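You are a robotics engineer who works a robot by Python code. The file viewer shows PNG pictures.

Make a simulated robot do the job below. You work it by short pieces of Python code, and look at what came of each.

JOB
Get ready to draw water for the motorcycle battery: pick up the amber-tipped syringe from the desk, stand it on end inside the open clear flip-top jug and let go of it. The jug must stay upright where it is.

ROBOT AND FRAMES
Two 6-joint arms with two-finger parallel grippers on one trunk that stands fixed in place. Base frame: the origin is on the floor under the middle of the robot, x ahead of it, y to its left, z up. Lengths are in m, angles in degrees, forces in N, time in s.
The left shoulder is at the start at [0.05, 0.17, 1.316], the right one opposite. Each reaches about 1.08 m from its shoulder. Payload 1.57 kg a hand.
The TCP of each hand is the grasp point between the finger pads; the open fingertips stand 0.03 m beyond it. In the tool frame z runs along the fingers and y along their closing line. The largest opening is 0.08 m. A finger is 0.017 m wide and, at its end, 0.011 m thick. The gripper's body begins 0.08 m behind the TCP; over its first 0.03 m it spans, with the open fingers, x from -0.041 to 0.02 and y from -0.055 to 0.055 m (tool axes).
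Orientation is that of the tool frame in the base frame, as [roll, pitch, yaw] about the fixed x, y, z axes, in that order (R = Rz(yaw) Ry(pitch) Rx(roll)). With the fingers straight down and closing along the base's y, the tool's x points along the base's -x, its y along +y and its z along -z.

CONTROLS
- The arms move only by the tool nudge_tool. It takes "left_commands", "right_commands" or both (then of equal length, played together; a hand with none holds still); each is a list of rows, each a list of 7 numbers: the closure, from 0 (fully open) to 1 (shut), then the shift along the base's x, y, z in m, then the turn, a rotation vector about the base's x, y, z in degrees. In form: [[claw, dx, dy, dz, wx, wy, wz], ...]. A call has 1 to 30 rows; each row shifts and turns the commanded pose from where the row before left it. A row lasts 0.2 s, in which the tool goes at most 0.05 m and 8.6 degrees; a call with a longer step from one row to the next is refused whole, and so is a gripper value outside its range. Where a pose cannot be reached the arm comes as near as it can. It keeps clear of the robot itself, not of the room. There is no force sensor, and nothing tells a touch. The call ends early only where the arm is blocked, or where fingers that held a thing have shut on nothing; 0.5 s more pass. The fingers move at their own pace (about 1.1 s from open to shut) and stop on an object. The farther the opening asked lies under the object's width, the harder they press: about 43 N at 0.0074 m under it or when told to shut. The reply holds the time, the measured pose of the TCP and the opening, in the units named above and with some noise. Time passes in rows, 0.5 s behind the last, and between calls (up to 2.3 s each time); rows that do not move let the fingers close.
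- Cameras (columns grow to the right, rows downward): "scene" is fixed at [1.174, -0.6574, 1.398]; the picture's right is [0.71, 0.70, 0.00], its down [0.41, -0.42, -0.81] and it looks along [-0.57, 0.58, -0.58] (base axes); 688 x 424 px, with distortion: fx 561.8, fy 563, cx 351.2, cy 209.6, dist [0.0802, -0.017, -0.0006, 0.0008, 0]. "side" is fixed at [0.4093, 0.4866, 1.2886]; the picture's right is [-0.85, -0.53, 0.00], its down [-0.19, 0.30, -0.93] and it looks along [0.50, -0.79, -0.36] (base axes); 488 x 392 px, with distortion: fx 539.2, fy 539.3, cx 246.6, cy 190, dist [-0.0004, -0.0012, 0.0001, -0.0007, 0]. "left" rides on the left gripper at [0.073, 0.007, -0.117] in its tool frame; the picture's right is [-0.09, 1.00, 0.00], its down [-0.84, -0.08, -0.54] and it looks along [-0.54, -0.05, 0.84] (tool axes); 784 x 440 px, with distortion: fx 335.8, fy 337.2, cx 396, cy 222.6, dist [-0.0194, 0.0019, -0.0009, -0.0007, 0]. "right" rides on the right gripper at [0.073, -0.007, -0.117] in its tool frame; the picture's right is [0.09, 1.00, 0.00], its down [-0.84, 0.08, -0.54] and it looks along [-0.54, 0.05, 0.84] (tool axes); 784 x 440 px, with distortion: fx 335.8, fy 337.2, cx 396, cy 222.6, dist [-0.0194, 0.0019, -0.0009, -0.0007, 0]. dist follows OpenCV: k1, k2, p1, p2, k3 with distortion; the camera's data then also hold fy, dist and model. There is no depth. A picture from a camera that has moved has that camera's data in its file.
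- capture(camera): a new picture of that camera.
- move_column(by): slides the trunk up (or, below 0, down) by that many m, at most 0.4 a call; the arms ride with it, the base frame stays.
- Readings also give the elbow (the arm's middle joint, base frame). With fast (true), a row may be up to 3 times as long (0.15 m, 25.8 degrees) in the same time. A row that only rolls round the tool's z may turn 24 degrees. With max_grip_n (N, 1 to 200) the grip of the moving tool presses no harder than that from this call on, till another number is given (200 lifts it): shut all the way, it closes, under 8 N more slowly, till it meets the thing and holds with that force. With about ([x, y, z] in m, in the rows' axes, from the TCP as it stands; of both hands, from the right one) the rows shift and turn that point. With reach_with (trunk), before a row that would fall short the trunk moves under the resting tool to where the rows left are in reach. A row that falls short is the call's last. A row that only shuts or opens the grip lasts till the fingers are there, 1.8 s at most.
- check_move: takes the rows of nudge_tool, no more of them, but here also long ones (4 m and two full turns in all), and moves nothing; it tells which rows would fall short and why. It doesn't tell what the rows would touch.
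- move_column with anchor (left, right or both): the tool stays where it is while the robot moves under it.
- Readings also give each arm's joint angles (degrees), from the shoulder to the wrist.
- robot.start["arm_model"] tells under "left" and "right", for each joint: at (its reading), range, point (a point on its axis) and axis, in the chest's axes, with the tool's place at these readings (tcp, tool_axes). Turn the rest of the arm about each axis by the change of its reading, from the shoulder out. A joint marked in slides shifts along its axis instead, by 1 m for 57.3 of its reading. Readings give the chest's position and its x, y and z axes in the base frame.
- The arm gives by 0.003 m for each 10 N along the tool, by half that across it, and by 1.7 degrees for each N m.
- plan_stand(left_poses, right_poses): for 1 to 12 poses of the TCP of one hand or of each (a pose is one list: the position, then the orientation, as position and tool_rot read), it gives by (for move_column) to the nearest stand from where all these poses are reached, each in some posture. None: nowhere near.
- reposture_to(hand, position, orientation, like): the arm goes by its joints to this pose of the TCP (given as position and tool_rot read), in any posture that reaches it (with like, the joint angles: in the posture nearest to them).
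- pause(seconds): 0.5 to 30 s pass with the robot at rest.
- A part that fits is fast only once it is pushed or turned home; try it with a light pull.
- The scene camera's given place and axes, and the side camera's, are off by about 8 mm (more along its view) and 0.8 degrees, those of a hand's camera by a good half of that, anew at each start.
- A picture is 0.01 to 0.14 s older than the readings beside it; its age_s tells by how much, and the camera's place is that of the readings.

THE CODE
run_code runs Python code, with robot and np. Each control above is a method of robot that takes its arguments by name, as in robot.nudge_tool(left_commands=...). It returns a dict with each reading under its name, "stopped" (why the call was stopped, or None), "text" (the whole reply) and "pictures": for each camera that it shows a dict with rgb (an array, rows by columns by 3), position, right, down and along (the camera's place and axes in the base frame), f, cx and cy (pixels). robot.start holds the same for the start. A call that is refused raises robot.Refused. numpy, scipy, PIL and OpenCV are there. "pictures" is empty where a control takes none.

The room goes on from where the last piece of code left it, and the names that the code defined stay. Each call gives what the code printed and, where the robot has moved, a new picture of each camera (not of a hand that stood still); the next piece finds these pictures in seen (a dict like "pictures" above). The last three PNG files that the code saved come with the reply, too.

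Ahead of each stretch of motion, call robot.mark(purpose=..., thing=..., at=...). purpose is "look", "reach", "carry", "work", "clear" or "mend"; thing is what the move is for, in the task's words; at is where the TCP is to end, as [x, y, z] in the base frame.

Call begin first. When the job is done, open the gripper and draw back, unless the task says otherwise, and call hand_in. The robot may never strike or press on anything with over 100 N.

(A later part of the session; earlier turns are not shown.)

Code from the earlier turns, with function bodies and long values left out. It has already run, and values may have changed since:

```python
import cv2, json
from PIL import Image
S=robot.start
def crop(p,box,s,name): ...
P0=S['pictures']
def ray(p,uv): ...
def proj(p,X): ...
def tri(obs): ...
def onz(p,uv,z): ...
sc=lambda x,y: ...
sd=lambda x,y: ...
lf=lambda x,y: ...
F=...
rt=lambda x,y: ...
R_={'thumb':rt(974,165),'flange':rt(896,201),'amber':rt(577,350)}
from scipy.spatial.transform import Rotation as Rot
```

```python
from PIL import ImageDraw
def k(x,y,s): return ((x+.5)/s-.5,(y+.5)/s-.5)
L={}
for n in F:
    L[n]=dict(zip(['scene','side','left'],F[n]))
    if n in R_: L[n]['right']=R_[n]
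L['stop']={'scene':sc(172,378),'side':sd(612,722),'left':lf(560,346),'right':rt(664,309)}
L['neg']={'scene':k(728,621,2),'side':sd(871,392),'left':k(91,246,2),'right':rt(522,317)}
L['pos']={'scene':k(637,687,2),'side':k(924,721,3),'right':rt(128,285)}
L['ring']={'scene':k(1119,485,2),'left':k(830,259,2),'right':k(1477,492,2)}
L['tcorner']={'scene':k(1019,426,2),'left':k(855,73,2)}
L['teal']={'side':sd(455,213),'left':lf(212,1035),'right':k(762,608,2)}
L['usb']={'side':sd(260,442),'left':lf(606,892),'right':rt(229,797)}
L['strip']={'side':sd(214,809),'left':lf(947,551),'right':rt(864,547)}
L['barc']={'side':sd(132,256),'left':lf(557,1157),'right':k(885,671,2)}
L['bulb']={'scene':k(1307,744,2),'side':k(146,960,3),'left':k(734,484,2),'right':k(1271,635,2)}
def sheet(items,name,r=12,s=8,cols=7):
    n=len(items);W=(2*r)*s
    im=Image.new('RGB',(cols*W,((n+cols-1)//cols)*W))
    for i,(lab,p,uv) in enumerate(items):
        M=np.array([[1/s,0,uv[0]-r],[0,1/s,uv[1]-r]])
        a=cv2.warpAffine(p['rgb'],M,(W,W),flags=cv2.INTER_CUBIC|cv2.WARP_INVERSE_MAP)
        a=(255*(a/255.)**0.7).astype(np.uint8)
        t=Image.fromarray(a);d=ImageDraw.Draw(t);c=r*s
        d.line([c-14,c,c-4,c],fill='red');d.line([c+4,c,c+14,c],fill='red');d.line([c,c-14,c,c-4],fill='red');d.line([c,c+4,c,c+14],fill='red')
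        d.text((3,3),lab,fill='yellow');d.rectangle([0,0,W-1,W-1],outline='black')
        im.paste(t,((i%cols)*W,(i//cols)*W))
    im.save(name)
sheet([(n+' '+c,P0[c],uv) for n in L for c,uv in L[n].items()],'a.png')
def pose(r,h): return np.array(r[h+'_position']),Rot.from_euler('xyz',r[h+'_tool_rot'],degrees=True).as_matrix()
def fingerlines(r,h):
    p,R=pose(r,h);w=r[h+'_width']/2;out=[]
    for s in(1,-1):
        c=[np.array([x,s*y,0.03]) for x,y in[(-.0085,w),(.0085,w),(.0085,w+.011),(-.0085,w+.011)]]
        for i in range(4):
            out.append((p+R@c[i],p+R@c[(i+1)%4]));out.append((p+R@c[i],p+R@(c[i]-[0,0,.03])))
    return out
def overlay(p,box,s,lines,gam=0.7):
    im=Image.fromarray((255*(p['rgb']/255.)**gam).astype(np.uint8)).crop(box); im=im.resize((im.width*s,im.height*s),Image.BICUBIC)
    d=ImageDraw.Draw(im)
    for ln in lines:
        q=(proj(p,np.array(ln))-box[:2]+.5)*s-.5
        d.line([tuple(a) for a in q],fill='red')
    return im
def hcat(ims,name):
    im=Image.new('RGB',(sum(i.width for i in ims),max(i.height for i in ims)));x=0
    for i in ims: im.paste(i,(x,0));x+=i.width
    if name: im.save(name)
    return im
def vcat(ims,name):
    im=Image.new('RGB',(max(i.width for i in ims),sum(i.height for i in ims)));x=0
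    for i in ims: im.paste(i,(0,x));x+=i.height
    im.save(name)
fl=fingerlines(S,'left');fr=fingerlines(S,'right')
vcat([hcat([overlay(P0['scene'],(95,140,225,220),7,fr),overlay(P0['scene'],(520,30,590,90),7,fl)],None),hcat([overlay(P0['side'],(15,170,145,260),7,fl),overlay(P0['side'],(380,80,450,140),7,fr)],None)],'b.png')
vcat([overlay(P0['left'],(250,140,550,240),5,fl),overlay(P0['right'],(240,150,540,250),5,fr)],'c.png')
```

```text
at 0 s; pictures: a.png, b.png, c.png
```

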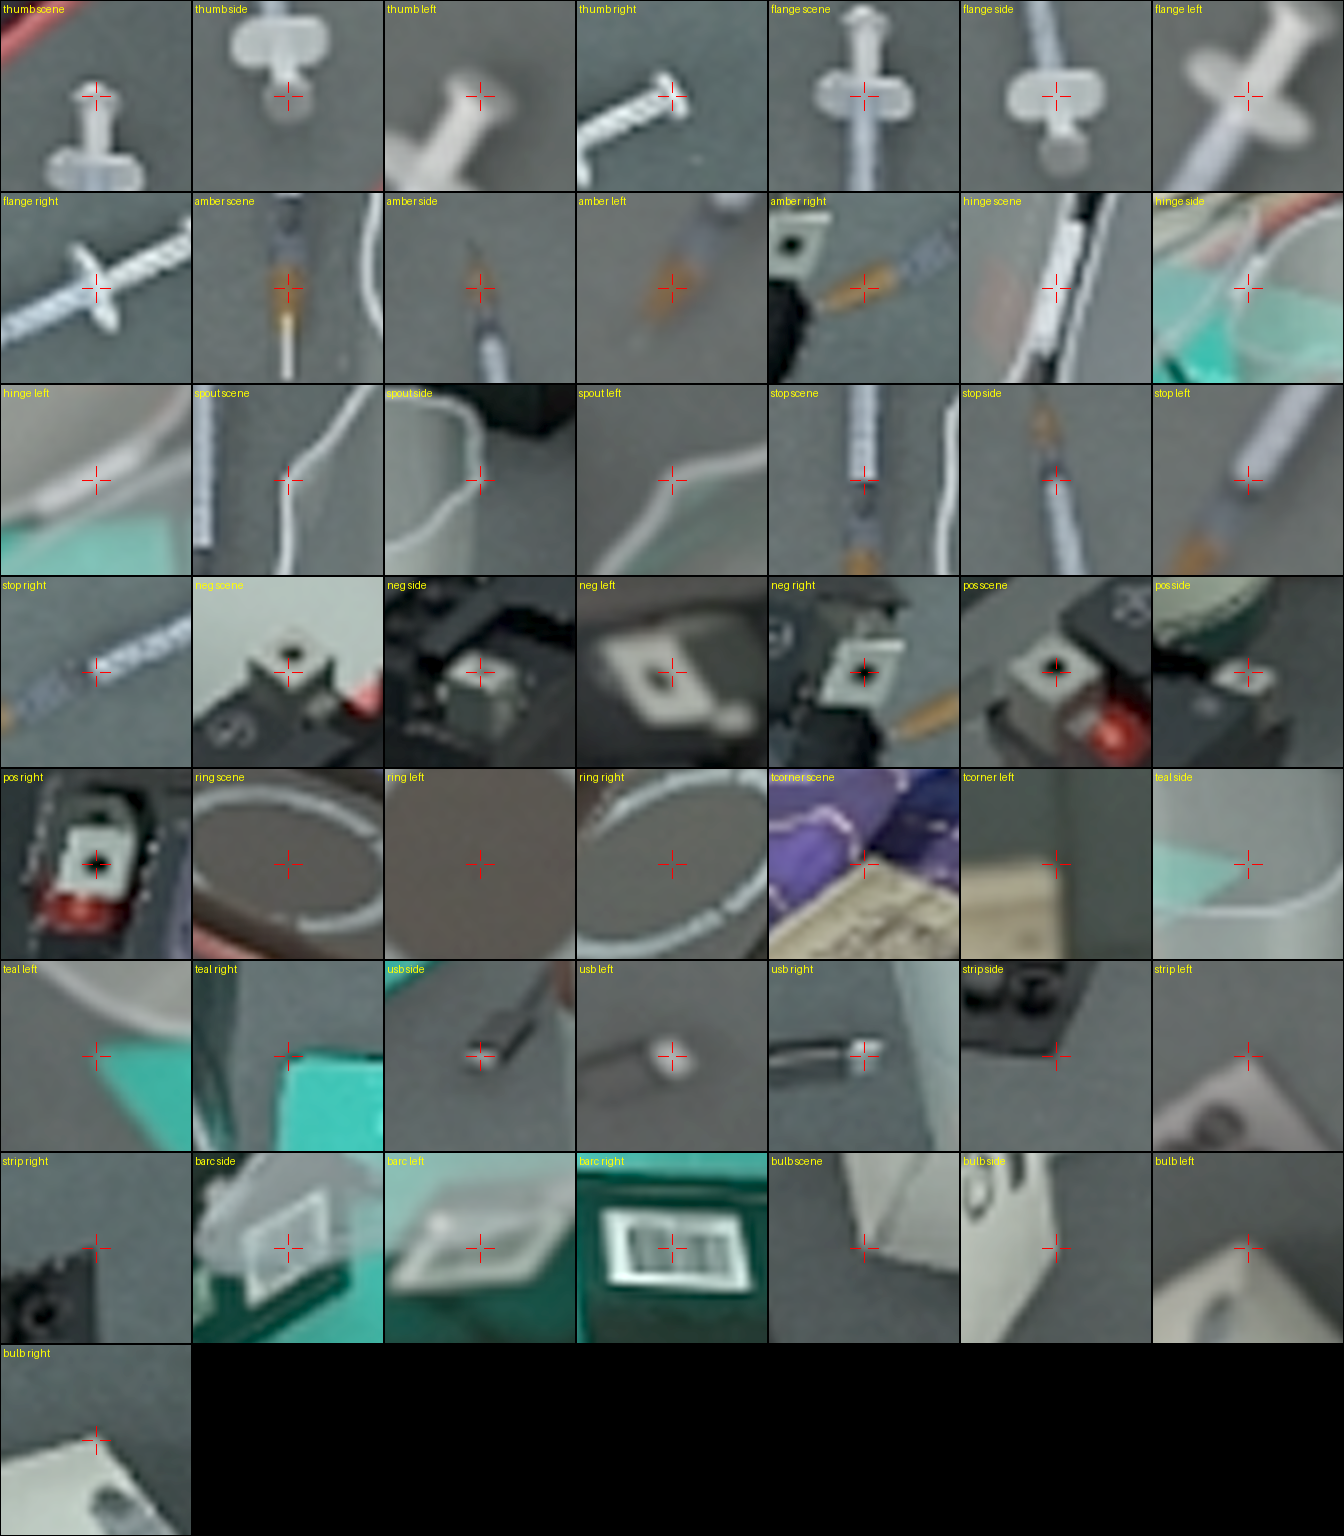

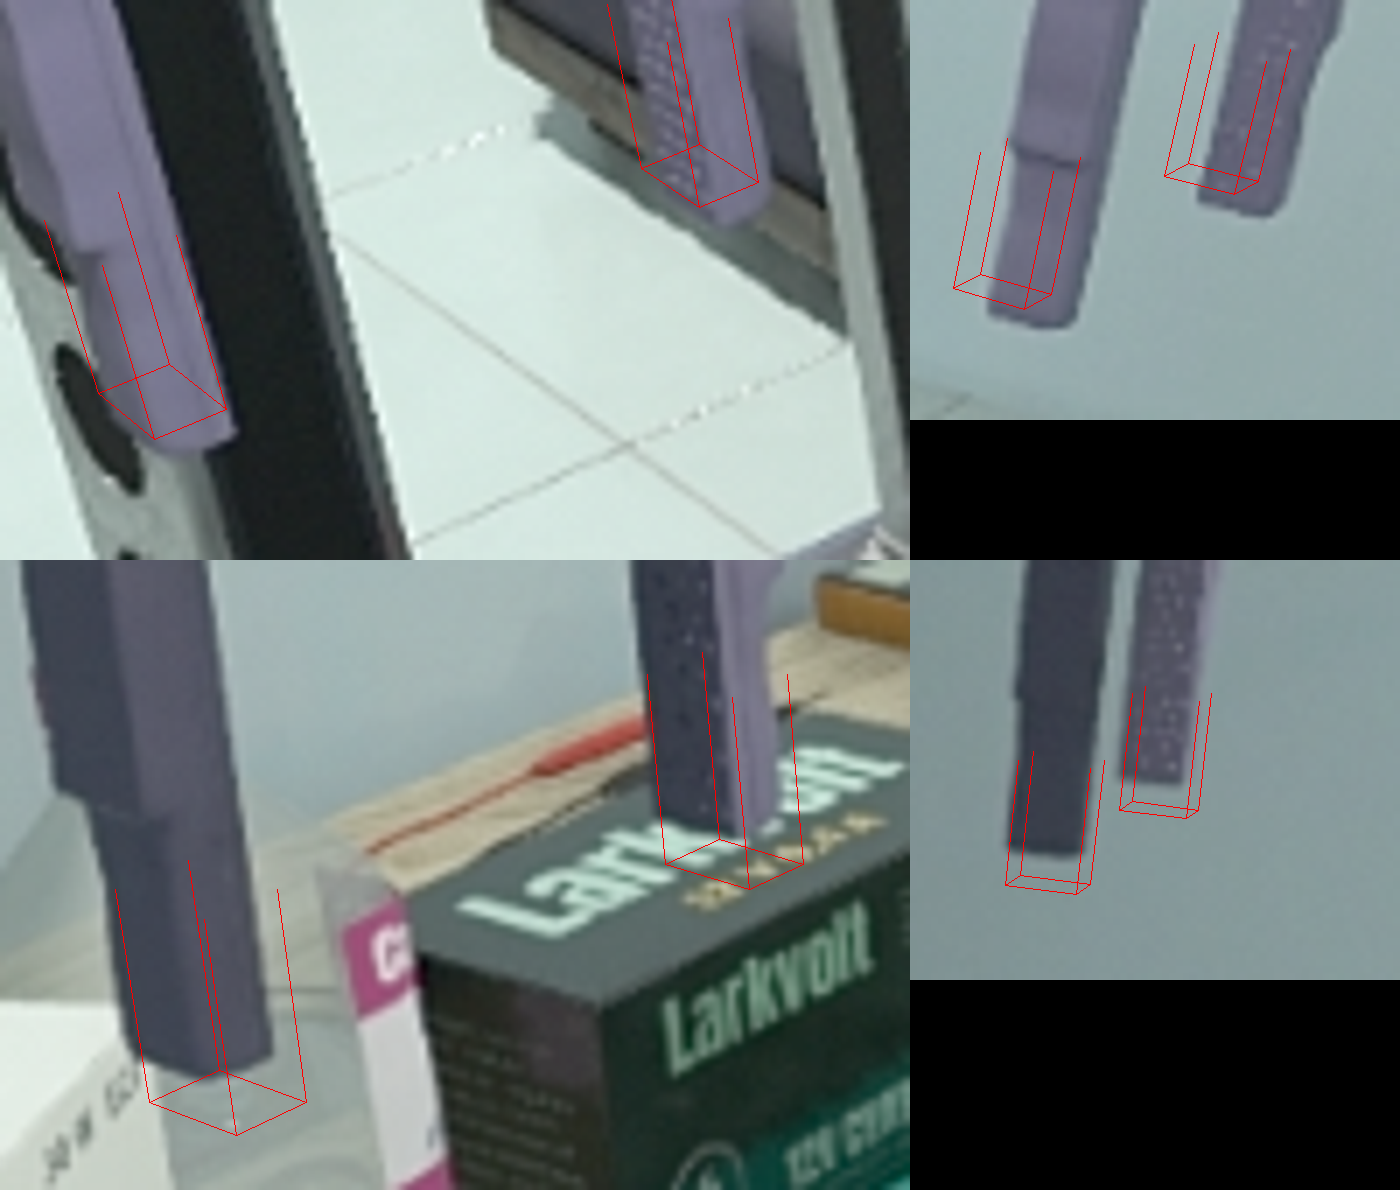

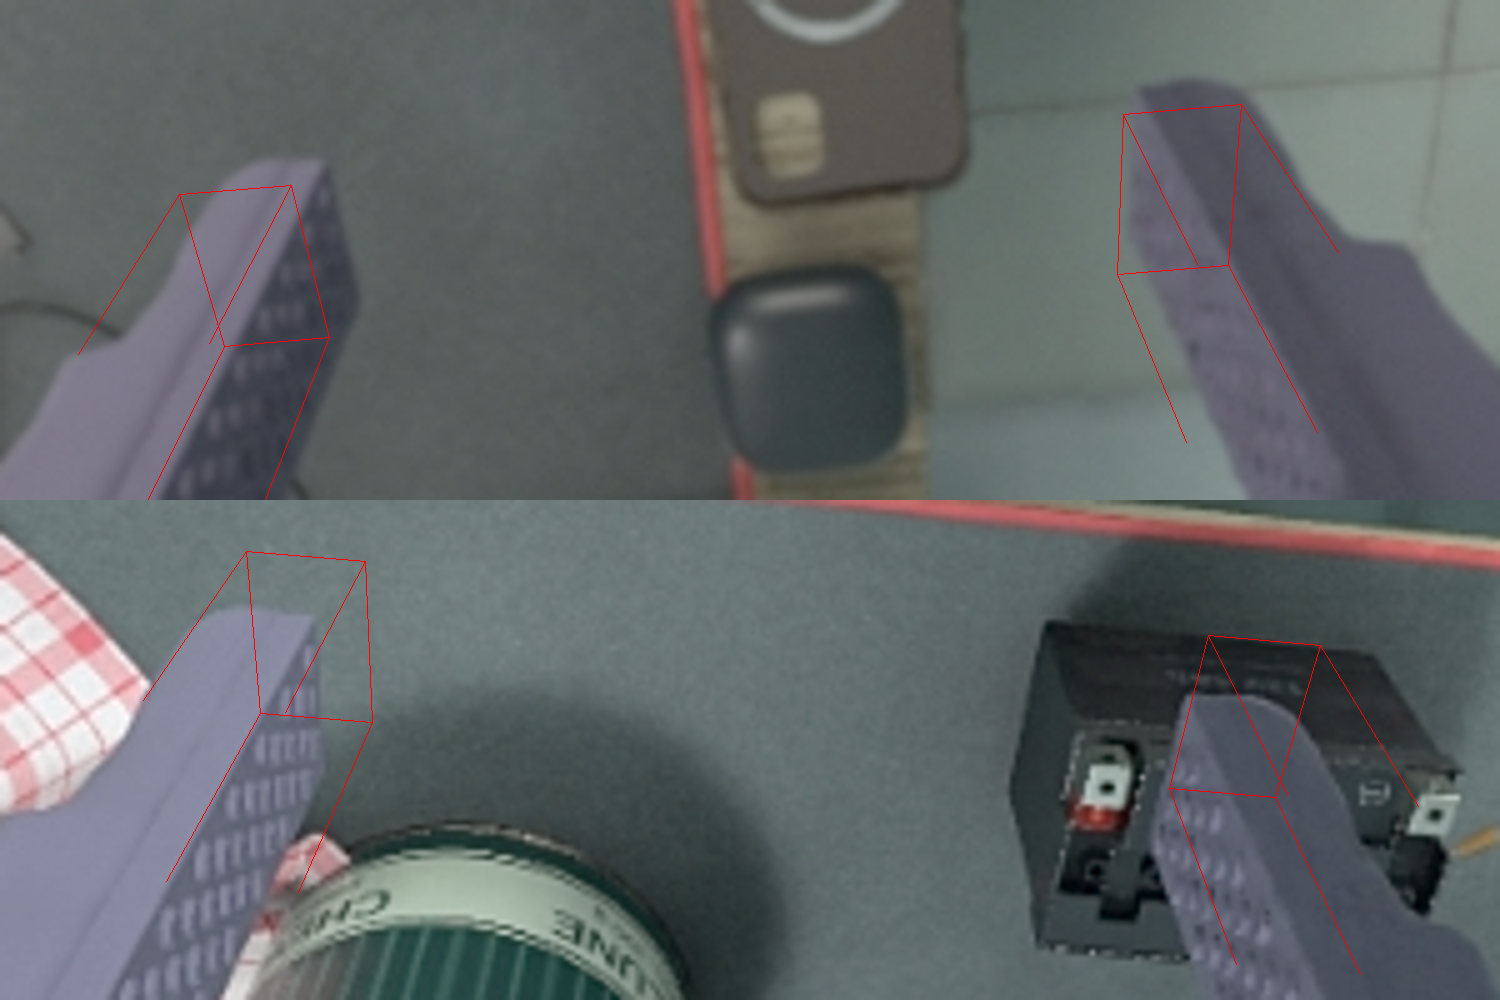

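```python
r=robot.capture(camera='left'); print(r['text']); print(r.keys())
def snap(cams=('left','scene','side'),n=8):
    out={};rs=[]
    for c in cams:
        ps=[]
        for i in range(n):
            r=robot.capture(camera=c);rs.append(r);ps.append(r['pictures'][c])
        q=dict(ps[0]);q['rgb']=np.mean([p['rgb'] for p in ps],0).round().astype(np.uint8)
        for a in('position','right','down','along'): q[a]=np.mean([p[a] for p in ps],0)
        q['sd']=np.std([p['position'] for p in ps],0)
        out[c]=q
    out['rs']=rs
    return out
A0=snap(('left','right','scene','side'))
for c in('left','right'): print(A0[c]['position'],A0[c]['sd'],A0[c]['along'],A0[c]['right'])
print(A0['rs'][-1]['text'])
```

```text
taken
dict_keys(['stopped', 'text', 'taken', 'pictures'])
[0.72   0.1775 1.213 ] [0. 0. 0.] [ 0.5414 -0.0495 -0.8393] [0.0912 0.9958 0.0001]
[ 0.5872 -0.4405  1.2123] [0. 0. 0.] [ 0.5401  0.049  -0.8402] [-0.0916  0.9958 -0.0008]
taken
at 0 s; pictures: none, as the robot has not moved
```

```python
from scipy.optimize import least_squares
def adj(n,c,dx,dy): L[n][c]=(L[n][c][0]+dx/8,L[n][c][1]+dy/8)
adj('neg','scene',3,-18);adj('neg','left',-12,5);adj('pos','scene',0,-4);adj('pos','side',-2,4);adj('ring','scene',0,-2);adj('tcorner','scene',4,-13);adj('tcorner','left',2,-4)
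adj('bulb','left',0,-6);adj('bulb','right',2,-5);adj('bulb','scene',-4,0);adj('hinge','left',-8,0);adj('hinge','side',0,-10);adj('stop','side',-2,-4);adj('stop','left',-2,3);adj('stop','right',-3,2);adj('thumb','side',0,3);adj('barc','right',4,2);adj('strip','left',2,0)
# views: name -> (cam, picture, state)
def toolpose_from_cam(p,c):
    Rc=np.c_[p['right'],p['down'],p['along']]
    return Rc
states={'0':{h:pose(S,h)+(S[h+'_width'],) for h in('left','right')}}
views={c+'0':(c,P0[c],'0') for c in P0}
obs=[(c+'0',n,uv,0.8 if n in('hinge','spout','tcorner','teal','strip') else 0.4) for n in L for c,uv in L[n].items()]
# finger corner observations: (view, hand, sx, sy, outer, uv, sd)
def o(x,y,ox,oy,bx,by,s): return (bx+(x-ox+.5)/s-.5,by+(y-oy+.5)/s-.5)
fobs=[('left0','left',1,-1,0,o(326,158,0,0,250,140,5),.7),('left0','left',-1,-1,0,o(361,302,0,0,250,140,5),1),('left0','left',1,1,0,o(1136,86,0,0,250,140,5),.7),('left0','left',-1,1,0,o(1131,232,0,0,250,140,5),1),
('right0','right',1,-1,0,o(316,613,0,500,240,150,5),.7),('right0','right',-1,-1,0,o(325,772,0,500,240,150,5),1),('right0','right',1,1,0,o(1184,694,0,500,240,150,5),.7),('right0','right',-1,1,0,o(1148,848,0,500,240,150,5),1),
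('scene0','right',-1,-1,0,o(237,433,0,0,95,140,7),.6),('scene0','right',-1,1,0,o(720,230,0,0,95,140,7),.8),
('scene0','left',1,-1,1,o(987,313,910,0,520,30,7),.8),('scene0','left',1,1,0,o(1197,200,910,0,520,30,7),.6),('scene0','left',-1,1,0,o(1266,218,910,0,520,30,7),.8),
('side0','left',1,1,0,o(274,1055,0,560,15,170,7),.6),('side0','left',-1,-1,0,o(654,816,0,560,15,170,7),.6),('side0','left',1,-1,0,o(736,839,0,560,15,170,7),.6),
('side0','right',-1,-1,0,o(1118,779,910,560,380,80,7),.6),('side0','right',1,-1,0,o(1181,787,910,560,380,80,7),.8),('side0','right',-1,1,1,o(1006,852,910,560,380,80,7),.8)]
def orth(M):
    u,_,v=np.linalg.svd(M);return u@v
def camR(p): return orth(np.c_[p['right'],p['down'],p['along']])
mount={}
for h,sy in(('left',1),('right',-1)):
    p,R,_=states['0'][h]
    print(h,R.T@(P0[h]['position']-p),(R.T@camR(P0[h])).T)
    mount[h]=(np.array([.073,.007*sy,-.117]),R.T@camR(P0[h]))
rv=lambda v:Rot.from_rotvec(v).as_matrix()
def bundle(extra=None,verbose=True):
    names=sorted({n for _,n,_,_ in obs});cams=['scene','side','left','right'];sk=[(s,h) for s in states for h in states[s]]
    X0=np.array([tri([(views[v][1],uv) for v,m,uv,_ in obs if m==n])[0] for n in names])
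    def unpack(x):
        C=dict(zip(cams,x[:24].reshape(4,6)));D=dict(zip(sk,x[24:24+6*len(sk)].reshape(-1,6)));X=dict(zip(names,X0+x[24+6*len(sk):].reshape(-1,3)))
        T={k_:(states[k_[0]][k_[1]][0]+d[:3],rv(d[3:])@states[k_[0]][k_[1]][1],states[k_[0]][k_[1]][2]) for k_,d in D.items()}
        V={}
        for v,(c,p,s) in views.items():
            q=dict(p)
            if c in mount:
                tp,tR,_=T[(s,c)];pos=tp+tR@(mount[c][0]+mount[c][1]@C[c][:3]);R=tR@mount[c][1]@rv(C[c][3:])
            else:
                R=camR(P0[c]);pos=P0[c]['position']+R@C[c][:3];R=R@rv(C[c][3:])
            q['position']=pos;q['right'],q['down'],q['along']=R.T;V[v]=q
        return C,D,X,T,V
    def res(x):
        C,D,X,T,V=unpack(x);r=[]
        for v,n,uv,s in obs: r+=list((proj(V[v],X[n])[0]-uv)/s)
        for v,h,sx,sy,ou,uv,s in fobs:
            p,R,w=T[(views[v][2],h)]
            r+=list((proj(V[v],p+R@np.array([.0083*sx,sy*(w/2+.0105*ou),.03-.001*ou]))[0]-uv)/s)
        for c in cams:
            f=1 if c in('scene','side') else .55
            r+=list(C[c]/(f*np.array([.005,.005,.008,.008,.008,.008])))
        for d in D.values(): r+=list(d/np.array([.0007]*3+[.0015]*3))
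        if extra: r+=extra(X)
        return np.array(r)
    sol=least_squares(res,np.zeros(24+6*len(sk)+3*len(names)),x_scale=.001,loss='soft_l1',f_scale=2)
    C,D,X,T,V=unpack(sol.x);cov=np.linalg.inv(sol.jac.T@sol.jac);sdv=np.sqrt(np.diag(cov))[24+6*len(sk):].reshape(-1,3)
    if verbose:
        r=res(sol.x);print('rms',np.sqrt((r**2).mean()))
        for i,ob in enumerate(obs+fobs):
            if np.abs(r[2*i:2*i+2]).max()>2: print('  out',ob[:2],ob[2:5] if len(ob)>4 else '',r[2*i:2*i+2]*ob[-1])
        for c in C: print(c,C[c])
        for k_ in D: print(k_,D[k_])
        for n,s in zip(names,sdv): print(n,X[n],s)
    return C,D,X,T,V
def extra(X): return [(X['thumb'][2]-X['flange'][2])/.0005,(X['flange'][2]-X['amber'][2]-.001)/.001,(X['teal'][2]-X['flange'][2]+.002)/.002,(X['bulb'][2]-X['flange'][2]+.0043)/.001]
C,D,X,T,V=bundle(extra)
zr=(X['spout'][2]+X['hinge'][2])/2
rim_sc=[(238,328),(272,293),(300,250),(335,226),(375,219),(430,229),(500,250),(560,274),(592,305),(605,350),(600,400),(575,485),(545,537),(515,560),(475,566),(420,559),(340,533),(280,508),(245,478),(230,435),(236,385)]
rim_lf=[(122,786),(175,772),(225,756),(270,768),(330,808),(390,853),(428,888),(440,920),(425,955),(340,1005),(280,1019),(235,1010),(170,970),(110,920),(82,890),(77,858),(100,822)]
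rim_sd=[(556,193),(552,150),(520,130),(460,125),(400,122),(360,134),(330,165),(306,205),(318,232),(370,246),(440,249),(495,243),(522,220)]
import matplotlib; matplotlib.use('Agg'); import matplotlib.pyplot as plt
plt.figure(figsize=(9,9))
for pts,f,v in((rim_sc,sc,'scene0'),(rim_lf,lf,'left0'),(rim_sd,sd,'side0')):
    Q=np.array([onz(V[v],f(*p),zr) for p in pts]);plt.plot(Q[:,0],Q[:,1],'.-',label=v)
zm=X['flange'][2]-.0043
for pts,f,v in(([(219,815),(232,850),(270,878),(340,905),(400,918),(440,910),(465,885)],sc,'scene0'),([(500,580),(535,570),(570,582),(620,625),(655,665),(664,695)],lf,'left0'),([(334,570),(350,590),(400,600),(460,603),(500,593),(525,560),(540,520)],sd,'side0')):
    Q=np.array([onz(V[v],f(*p),zm) for p in pts]);plt.plot(Q[:,0],Q[:,1],'x--',label=v+' base')
plt.axis('equal');plt.grid();plt.legend();plt.savefig('a.png')
print('needle tip',onz(V['scene0'],sc(170,517),X['amber'][2]))
print('edge',[onz(V['left0'],k(*p,2),zm) for p in((200,146),(500,108),(700,82))])
```

```text
left [ 0.0735  0.0088 -0.1178] [[-0.0912  0.9958  0.0001]
 [-0.8368 -0.0766 -0.5422]
 [-0.5399 -0.0495  0.8403]]
right [ 0.0732 -0.0069 -0.117 ] [[ 0.0933  0.9956  0.0008]
 [-0.8365  0.0788 -0.5423]
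 [-0.54    0.0499  0.8402]]
rms 11.287068946159357
  out ('scene0', 'thumb')  [0.3571 0.8903]
  out ('scene0', 'amber')  [-0.0315  0.9179]
  out ('side0', 'amber')  [-0.1146 -0.8793]
  out ('right0', 'amber')  [ 0.9307 -0.1651]
  out ('scene0', 'bulb')  [ -7.6824 -43.6286]
  out ('side0', 'bulb')  [-22.269   33.6821]
  out ('left0', 'bulb')  [-1.6025  2.2969]
  out ('right0', 'bulb')  [-3.2619  0.9813]
  out ('side0', 'left') (1, 1, 0) [ 1.6029 -0.5525]
scene [ 0.0019 -0.0041  0.0032  0.0005 -0.007  -0.0069]
side [ 0.0027  0.0075  0.004   0.0012 -0.0017  0.0026]
left [-0.0001  0.0037 -0.006   0.0001 -0.0035  0.0041]
right [ 0.0028 -0.0058  0.0039 -0.0006  0.0045 -0.0014]
('0', 'left') [-0.0002 -0.0004  0.0003 -0.0004  0.0002 -0.0007]
('0', 'right') [ 0.0002  0.0004 -0.0002  0.0006 -0.0003 -0.0002]
amber [ 0.8456 -0.1857  0.7535] [0.0011 0.001  0.0012]
barc [ 1.1128 -0.2945  0.7763] [0.0018 0.0013 0.0018]
bulb [1.0605 0.0877 0.7492] [0.003  0.0025 0.0017]
flange [ 0.7937 -0.1207  0.7547] [0.0011 0.0009 0.0012]
hinge [ 0.9636 -0.2116  0.8739] [0.0012 0.0013 0.0013]
neg [ 0.7924 -0.2461  0.8339] [0.0009 0.0008 0.001 ]
pos [ 0.7927 -0.3332  0.8343] [0.001  0.0009 0.0011]
ring [0.8697 0.1869 0.7503] [0.0012 0.0012 0.0016]
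spout [ 0.8958 -0.2387  0.8755] [0.0012 0.0012 0.0012]
stop [ 0.832  -0.1685  0.7546] [0.0011 0.0009 0.0012]
strip [ 0.9048 -0.0814  0.7504] [0.0015 0.0012 0.0017]
tcorner [0.7548 0.2103 0.7483] [0.0014 0.0015 0.0026]
teal [ 1.063  -0.4201  0.7528] [0.0021 0.0018 0.0019]
thumb [ 0.7818 -0.1053  0.7553] [0.0011 0.0009 0.0012]
usb [ 1.0152 -0.2425  0.7535] [0.0015 0.0011 0.0016]
Traceback (most recent call last):
  File "code7", line 73, in <module>
    import matplotlib; matplotlib.use('Agg'); import matplotlib.pyplot as plt
    ^^^^^^^^^^^^^^^^^
ModuleNotFoundError: No module named 'matplotlib'
at 0 s; pictures: none, as the robot has not moved
```

```python
obs=[ob for ob in obs if not(ob[1]=='bulb' and ob[0] in('scene0','side0'))]
C,D,X,T,V=bundle(extra)
zr=(X['spout'][2]+X['hinge'][2])/2;zm=X['flange'][2]-.0043
def plot(curves,c0,half,name,N=900):
    im=Image.new('RGB',(N,N),'white');d=ImageDraw.Draw(im)
    f=lambda p:((p[0]-c0[0]+half)/(2*half)*N,(c0[1]+half-p[1])/(2*half)*N)
    for g in np.arange(-half,half+1e-9,.01):
        d.line([f((c0[0]+g,c0[1]-half)),f((c0[0]+g,c0[1]+half))],fill='#ddd');d.line([f((c0[0]-half,c0[1]+g)),f((c0[0]+half,c0[1]+g))],fill='#ddd')
        d.text(f((c0[0]+g,c0[1]-half*.96)),'%.2f'%(c0[0]+g),fill='black');d.text(f((c0[0]-half,c0[1]+g)),'%.2f'%(c0[1]+g),fill='black')
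    for Q,col in curves: d.line([f(p) for p in Q],fill=col,width=2)
    if name: im.save(name)
    return im
cv=[];RIM=[];BASE=[]
for pts,f,v,col in((rim_sc,sc,'scene0','red'),(rim_lf,lf,'left0','green'),(rim_sd,sd,'side0','blue')):
    Q=np.array([onz(V[v],f(*p),zr) for p in pts+pts[:1]]);cv.append((Q,col));RIM+=list(Q[1:-1])
for pts,f,v,col in(([(219,815),(232,850),(270,878),(340,905),(400,918),(440,910),(465,885)],sc,'scene0','red'),([(500,580),(535,570),(570,582),(620,625),(655,665),(664,695)],lf,'left0','green'),([(334,570),(350,590),(400,600),(460,603),(500,593),(525,560),(540,520)],sd,'side0','blue')):
    Q=np.array([onz(V[v],f(*p),zm) for p in pts]);cv.append((Q,col));BASE+=list(Q)
plot(cv,(.93,-.22),.06,'a.png')
RIM=np.array(RIM);BASE=np.array(BASE)
def se(x,Q,a,b):
    c,s=np.cos(x[2]),np.sin(x[2]);d=Q[:,:2]-x[:2];u=d@[c,s];v=d@[-s,c]
    return ((np.abs(u/a)**x[5]+np.abs(v/b)**x[5])**(1/x[5])-1)*a
so=least_squares(lambda x:np.r_[se(x,RIM,x[3],x[4]),se(x,BASE,x[3]*x[6],x[4]*x[6])],[.93,-.225,.38,.033,.033,4,.85]);J=so.x;print(J,np.degrees(J[2]),so.fun.std(),zr,zm)
print('needle tip',onz(V['scene0'],sc(170,517),X['amber'][2]))
print('edge',[onz(V['left0'],k(*p,2),zm) for p in((200,146),(500,108),(700,82))])
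```

```text
rms 0.6192798020616529
scene [ 0.0006 -0.0027  0.0036  0.0028 -0.0059 -0.0045]
side [-0.0017  0.0083  0.0091  0.0019  0.0042  0.0021]
left [ 0.0003  0.0042 -0.006   0.003  -0.0052  0.0027]
right [ 0.0025 -0.0058  0.0044 -0.0006  0.0062 -0.0036]
('0', 'left') [-0.0003 -0.0003  0.0003 -0.0005  0.0006 -0.0007]
('0', 'right') [ 0.0002  0.0002 -0.0001  0.0004 -0.0003  0.0002]
amber [ 0.8446 -0.1861  0.7542] [0.0011 0.0009 0.0012]
barc [ 1.1099 -0.2939  0.7778] [0.0017 0.0012 0.0017]
bulb [1.0529 0.0912 0.7514] [0.0017 0.0012 0.0014]
flange [ 0.7928 -0.1211  0.7557] [0.001  0.0009 0.0011]
hinge [ 0.9629 -0.2124  0.8737] [0.0012 0.0012 0.0012]
neg [ 0.7916 -0.2465  0.8346] [0.0009 0.0008 0.001 ]
pos [ 0.7919 -0.3334  0.8349] [0.001  0.0009 0.0011]
ring [0.8685 0.1869 0.7503] [0.0013 0.0012 0.0016]
spout [ 0.8951 -0.2394  0.8756] [0.0012 0.0012 0.0012]
stop [ 0.831  -0.169   0.7554] [0.0011 0.0009 0.0012]
strip [ 0.9031 -0.0817  0.7517] [0.0015 0.0012 0.0017]
tcorner [0.7538 0.21   0.7485] [0.0014 0.0014 0.0025]
teal [ 1.0606 -0.4193  0.7542] [0.0021 0.0018 0.0018]
thumb [ 0.7808 -0.1058  0.7563] [0.001  0.0009 0.0011]
usb [ 1.0131 -0.2423  0.7548] [0.0014 0.0011 0.0015]
[ 0.9304 -0.2255  0.3853  0.0341  0.0429  3.4817  0.8119] 22.074993842817356 0.000882773654546294 0.8746990445222658 0.751427157668522
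needle tip [ 0.8574 -0.2021  0.7542]
edge [array([ 0.7526, -0.2184,  0.7514]), array([ 0.7516, -0.0142,  0.7514]), array([0.75  , 0.114 , 0.7514])]
at 0 s; pictures: a.png
```

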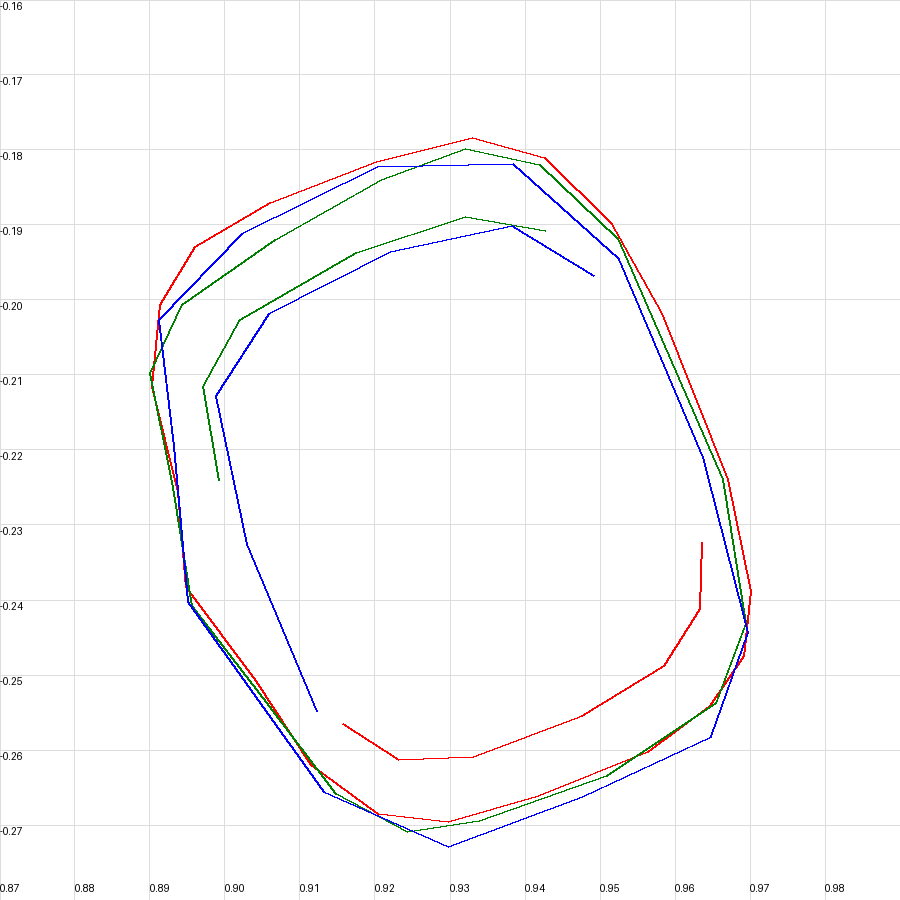

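```python
def toolR(az,el,roll=0):
    az,el=np.radians([az,el]);u=np.array([np.cos(az),np.sin(az),0]);up=np.array([0,0,1.])
    z=np.cos(el)*u-np.sin(el)*up;x=-np.sin(el)*u-np.cos(el)*up
    return np.c_[x,np.cross(z,x),z]@rv([0,0,np.radians(roll)])
def ease(n,ramp=.25):
    t=(np.arange(n)+.5)/n;v=np.minimum(1,np.minimum(t,1-t)/ramp);return np.r_[0,np.cumsum(v)/v.sum()]
def mkrows(poses,claws):
    return [[float(c)]+[float(a) for a in np.r_[p1-p0,np.degrees(Rot.from_matrix(R1@R0.T).as_rotvec())]] for (p0,R0),(p1,R1),c in zip(poses[:-1],poses[1:],claws)]
WL=.22
def glide(p0,R0,p1,R1,n):
    w0=p0-WL*R0[:,2];w1=p1-WL*R1[:,2];dz=w1[2]-w0[2];w1[2]=w0[2];v=Rot.from_matrix(R1@R0.T).as_rotvec();out=[]
    for t in ease(n):
        R=rv(v*t)@R0;out.append((w0+(w1-w0)*t+WL*R[:,2],R))
    return out,dz
eul=lambda R:list(Rot.from_matrix(R).as_euler('xyz',degrees=True))
u=X['amber']-X['thumb'];u[2]=0;u/=np.linalg.norm(u);az=np.degrees(np.arctan2(u[1],u[0]))
Rg=toolR(az,45);corner=X['flange']+.02*u;corner[2]=zm+.0005
pg=corner-Rg@[.0085,0,.03];print(az,pg)
p0,R0,_=T[('0','left')]
ps,dz=glide(p0,R0,pg,Rg,12);rows=mkrows(ps,np.linspace(0,.625,13)[1:]);print(dz,np.array(rows))
print(robot.check_move(left_commands=rows)['text'])
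M=S['arm_model']['left']
def fk(q):
    R=np.eye(3);t=np.zeros(3)
    for i in range(7):
        d=q[i]-M['at'][i];a=np.array(M['axis'][i]);pt=np.array(M['point'][i])
        if M['slides'][i]: t=t+R@a*d/57.3
        else:
            Ri=rv(a*np.radians(d));t=t+R@(pt-Ri@pt);R=R@Ri
    return R@M['tcp']+t,R@np.array(M['tool_axes']).T
def ik(p,R,q0):
    full=lambda x:[x[0],0,x[1]/2,x[1]/2,x[2],x[3],x[4]]
    def f(x):
        a,B=fk(full(x));return np.r_[(a-p)[:2],.2*Rot.from_matrix(orth(B)@R.T).as_rotvec()]
    return least_squares(f,q0).x
q=np.array([0,19.6,0,-90,0])
for p,R in ps:q=ik(p,R,q)
print('grasp joints',q)
for sgn in(1,-1):
    qq=q.copy()
    for t in np.linspace(0,1,13): qq=ik(pg+(np.array([.931,-.233,.85])-pg)*t,toolR(az+(-62-az)*t,45+10*t,sgn*180*t),qq)
    print(sgn,qq)
print(robot.plan_stand(left_poses=[list(pg)+eul(Rg)])['text'])
print(robot.plan_stand(left_poses=[[.931,-.233,.86]+eul(toolR(-62,55,180))])['text'])
```

```text
-51.60005194718984 [ 0.7958 -0.1249  0.7792]
-0.38084567367575983 [[ 0.0521  0.0012 -0.0046  0.     -0.3739 -0.774  -0.9038]
 [ 0.1042  0.0035 -0.0142  0.0004 -1.1218 -2.3219 -2.7114]
 [ 0.1562  0.0052 -0.0245  0.0016 -1.8697 -3.8699 -4.519 ]
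 [ 0.2083  0.0051 -0.0307  0.0035 -2.2436 -4.6438 -5.4228]
 [ 0.2604  0.0036 -0.032   0.0052 -2.2436 -4.6438 -5.4228]
 [ 0.3125  0.0019 -0.033   0.0068 -2.2436 -4.6438 -5.4228]
 [ 0.3646 -0.0001 -0.0337  0.0083 -2.2436 -4.6438 -5.4228]
 [ 0.4167 -0.0023 -0.0343  0.0096 -2.2436 -4.6438 -5.4228]
 [ 0.4688 -0.0045 -0.0345  0.0108 -2.2436 -4.6438 -5.4228]
 [ 0.5208 -0.0056 -0.0288  0.0098 -1.8697 -3.8699 -4.519 ]
 [ 0.5729 -0.0042 -0.0172  0.0062 -1.1218 -2.3219 -2.7114]
 [ 0.625  -0.0015 -0.0057  0.0021 -0.3739 -0.774  -0.9038]]
every row is in reach
grasp joints [-14.9252  15.6331  30.8179 -55.4906 -46.4457]
1 [ -19.5398   27.1114   25.2807  -65.0096 -228.1339]
-1 [-19.5398  27.1114  25.2807 -65.0096 131.8634]
by: None
by: None
at 0 s; pictures: scene, side
```

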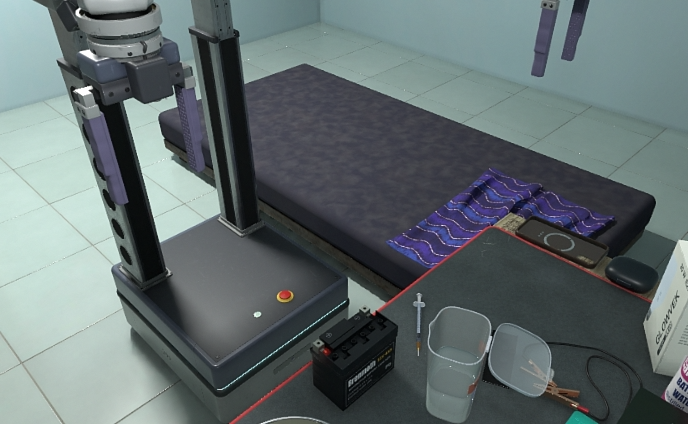

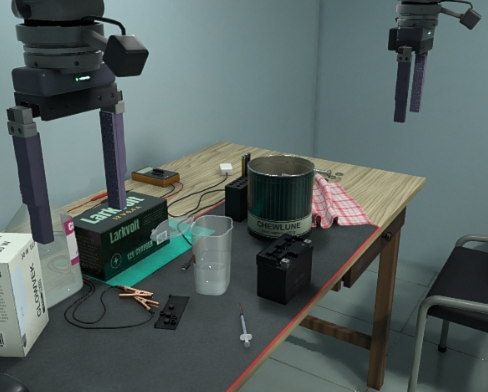

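```python
def carry(p0,az0,el0,p1,az1,el1,n):
    w0=p0-WL*toolR(az0,el0)[:,2];w1=p1-WL*toolR(az1,el1)[:,2];w1[2]=w0[2];out=[]
    for t in ease(n,.15):
        R=toolR(az0+(az1-az0)*t,el0+(el1-el0)*t,-180*t);out.append((w0+(w1-w0)*t+WL*R[:,2],R))
    return out
ps2=carry(ps[-1][0],az,45,np.array([.931,-.233,.86]),-62,55,18)
print(robot.check_move(left_commands=rows+mkrows(ps2,[1]*18))['text'])
for d in(0,-.3,-.38,-.4): print(d,robot.plan_stand(left_poses=[list(ps[-1][0]+[0,0,d])+eul(Rg)])['text'])
```

```text
every row is in reach
0 by: 0.0
-0.3 by: -0.3
-0.38 by: None
-0.4 by: -0.4
at 0 s; pictures: scene, side
```

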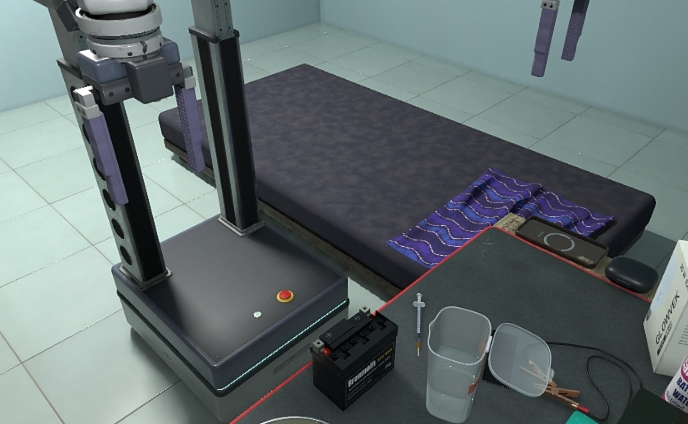

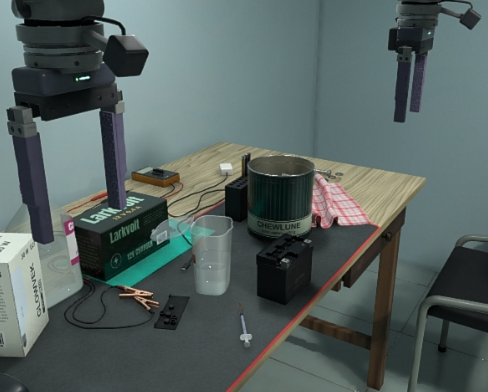

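```python
robot.mark(purpose='reach',thing='amber-tipped syringe',at=[float(a) for a in pg])
r1=robot.nudge_tool(left_commands=rows);print(r1['text']);print('want',ps[-1][0],eul(Rg))
if r1['stopped'] is None and np.linalg.norm(np.array(r1['left_position'])-ps[-1][0])<.01:
    r2=robot.move_column(by=-0.33);print(r2['text'])
```

```text
time: 3.5
left_position: [0.7955, -0.1234, 1.1589]
left_tool_rot: [-179.9, 44.9, 128.6]
left_width: 0.0308
left_joint angles: [-14.8, 0.0, 9.4, 6.0, 30.9, -55.4, -46.5]
left_elbow: [0.6025, 0.0266, 1.316]
right_position: [0.6605, -0.4337, 1.0953]
right_tool_rot: [180.0, 0.0, 179.9]
right_width: 0.0802
right_joint angles: [23.3, 0.0, 6.7, 8.5, 0.0, -90.0, -23.3]
right_elbow: [0.5692, -0.391, 1.319]
left joints allow a turn about the tool's z of: [120.0, -220.0]
trunk travel left (down, up): [-0.821, 0.149]
chest position: [0.0006, -0.0012, 1.3159]
chest axes: [[1.0, 0.0, -0.0006], [0.0, 1.0, 0.0006], [0.0006, -0.0006, 1.0]]
want [ 0.7958 -0.1249  1.16  ] [np.float64(-179.99999999999997), np.float64(45.0), np.float64(128.39994805281015)]
time: 7.7
left_position: [0.7953, -0.1227, 0.8289]
left_tool_rot: [-179.9, 45.1, 128.5]
left_width: 0.0308
left_joint angles: [-14.7, 0.0, 9.4, 6.0, 31.0, -55.4, -46.6]
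left_elbow: [0.6011, 0.03, 0.9864]
right_position: [0.6593, -0.4331, 0.7648]
right_tool_rot: [180.0, 0.0, 179.9]
right_width: 0.0802
right_joint angles: [23.3, 0.0, 6.7, 8.5, 0.0, -90.0, -23.2]
right_elbow: [0.5679, -0.394, 0.9871]
trunk travel left (down, up): [-0.491, 0.479]
chest position: [0.0003, -0.0014, 0.9842]
chest axes: [[1.0, 0.0, -0.0007], [0.0, 1.0, 0.0006], [0.0007, -0.0006, 1.0]]
at 8 s; pictures: scene, right, left, side
```

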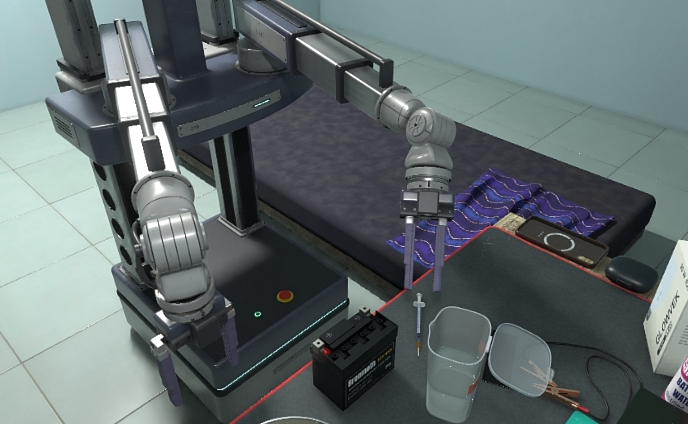

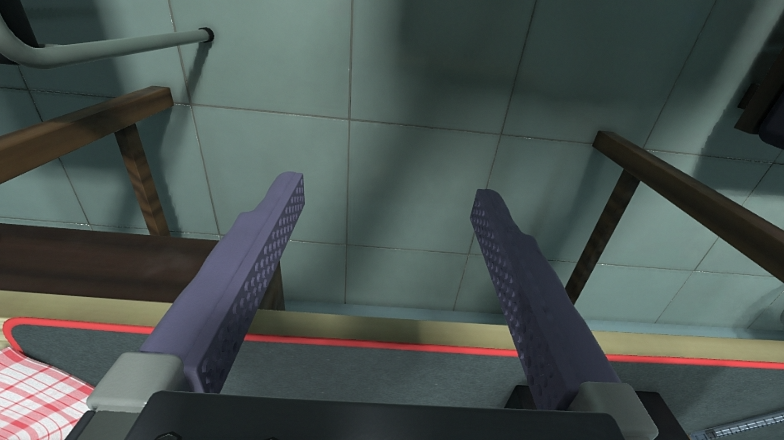

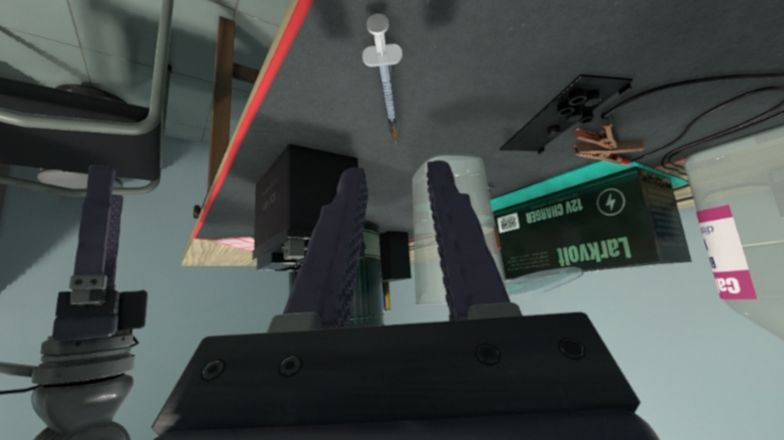

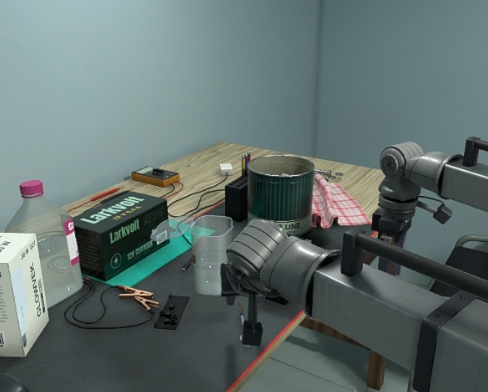

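```python
P2=dict(seen);P1=r1['pictures'];print(P1.keys())
states['1']={'left':pose(r1,'left')+(r1['left_width'],)}
states['2']={h:pose(r2,h)+(r2[h+'_width'],) for h in('left','right')}
def view(c,p,st=None):
    q=dict(p)
    if c in mount:
        tp,tR=st[:2];pos=tp+tR@(mount[c][0]+mount[c][1]@C[c][:3]);R=tR@mount[c][1]@rv(C[c][3:])
    else:
        R=camR(P0[c]);pos=P0[c]['position']+R@C[c][:3];R=R@rv(C[c][3:])
    q['position']=pos;q['right'],q['down'],q['along']=R.T;return q
vl=view('left',P2['left'],states['2']['left']);vs=view('scene',P2['scene']);vr=view('right',P2['right'],states['2']['right'])
cross=lambda p,e=.001:[(p-e*a,p+e*a) for a in np.eye(3)]
lm=[l for n in X for l in cross(X[n])]
fl=fingerlines(r2,'left');fr=fingerlines(r2,'right')
overlay(vl,(320,0,480,200),6,fl+lm).save('a.png')
hcat([overlay(vs,(390,260,460,365),9,fl+lm),overlay(vs,(150,330,250,415),8,fr)],'b.png')
sheet([(n,vl,proj(vl,X[n])[0]) for n in('thumb','flange','stop','amber','strip','barc','neg','spout','hinge')]+[(n+' r',vr,proj(vr,X[n])[0]) for n in('stop',)],'c.png',r=16,s=8,cols=5)
for n in('thumb','flange','stop','amber','strip','barc'):print(n,proj(vl,X[n])[0])
```

```text
dict_keys([])
thumb [379.1112  25.5623]
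flange [383.5663  56.859 ]
stop [393.9003 121.6934]
amber [396.0719 135.6611]
strip [584.5416  76.9047]
barc [509.7699 224.4295]
at 8 s; pictures: a.png, b.png, c.png
```

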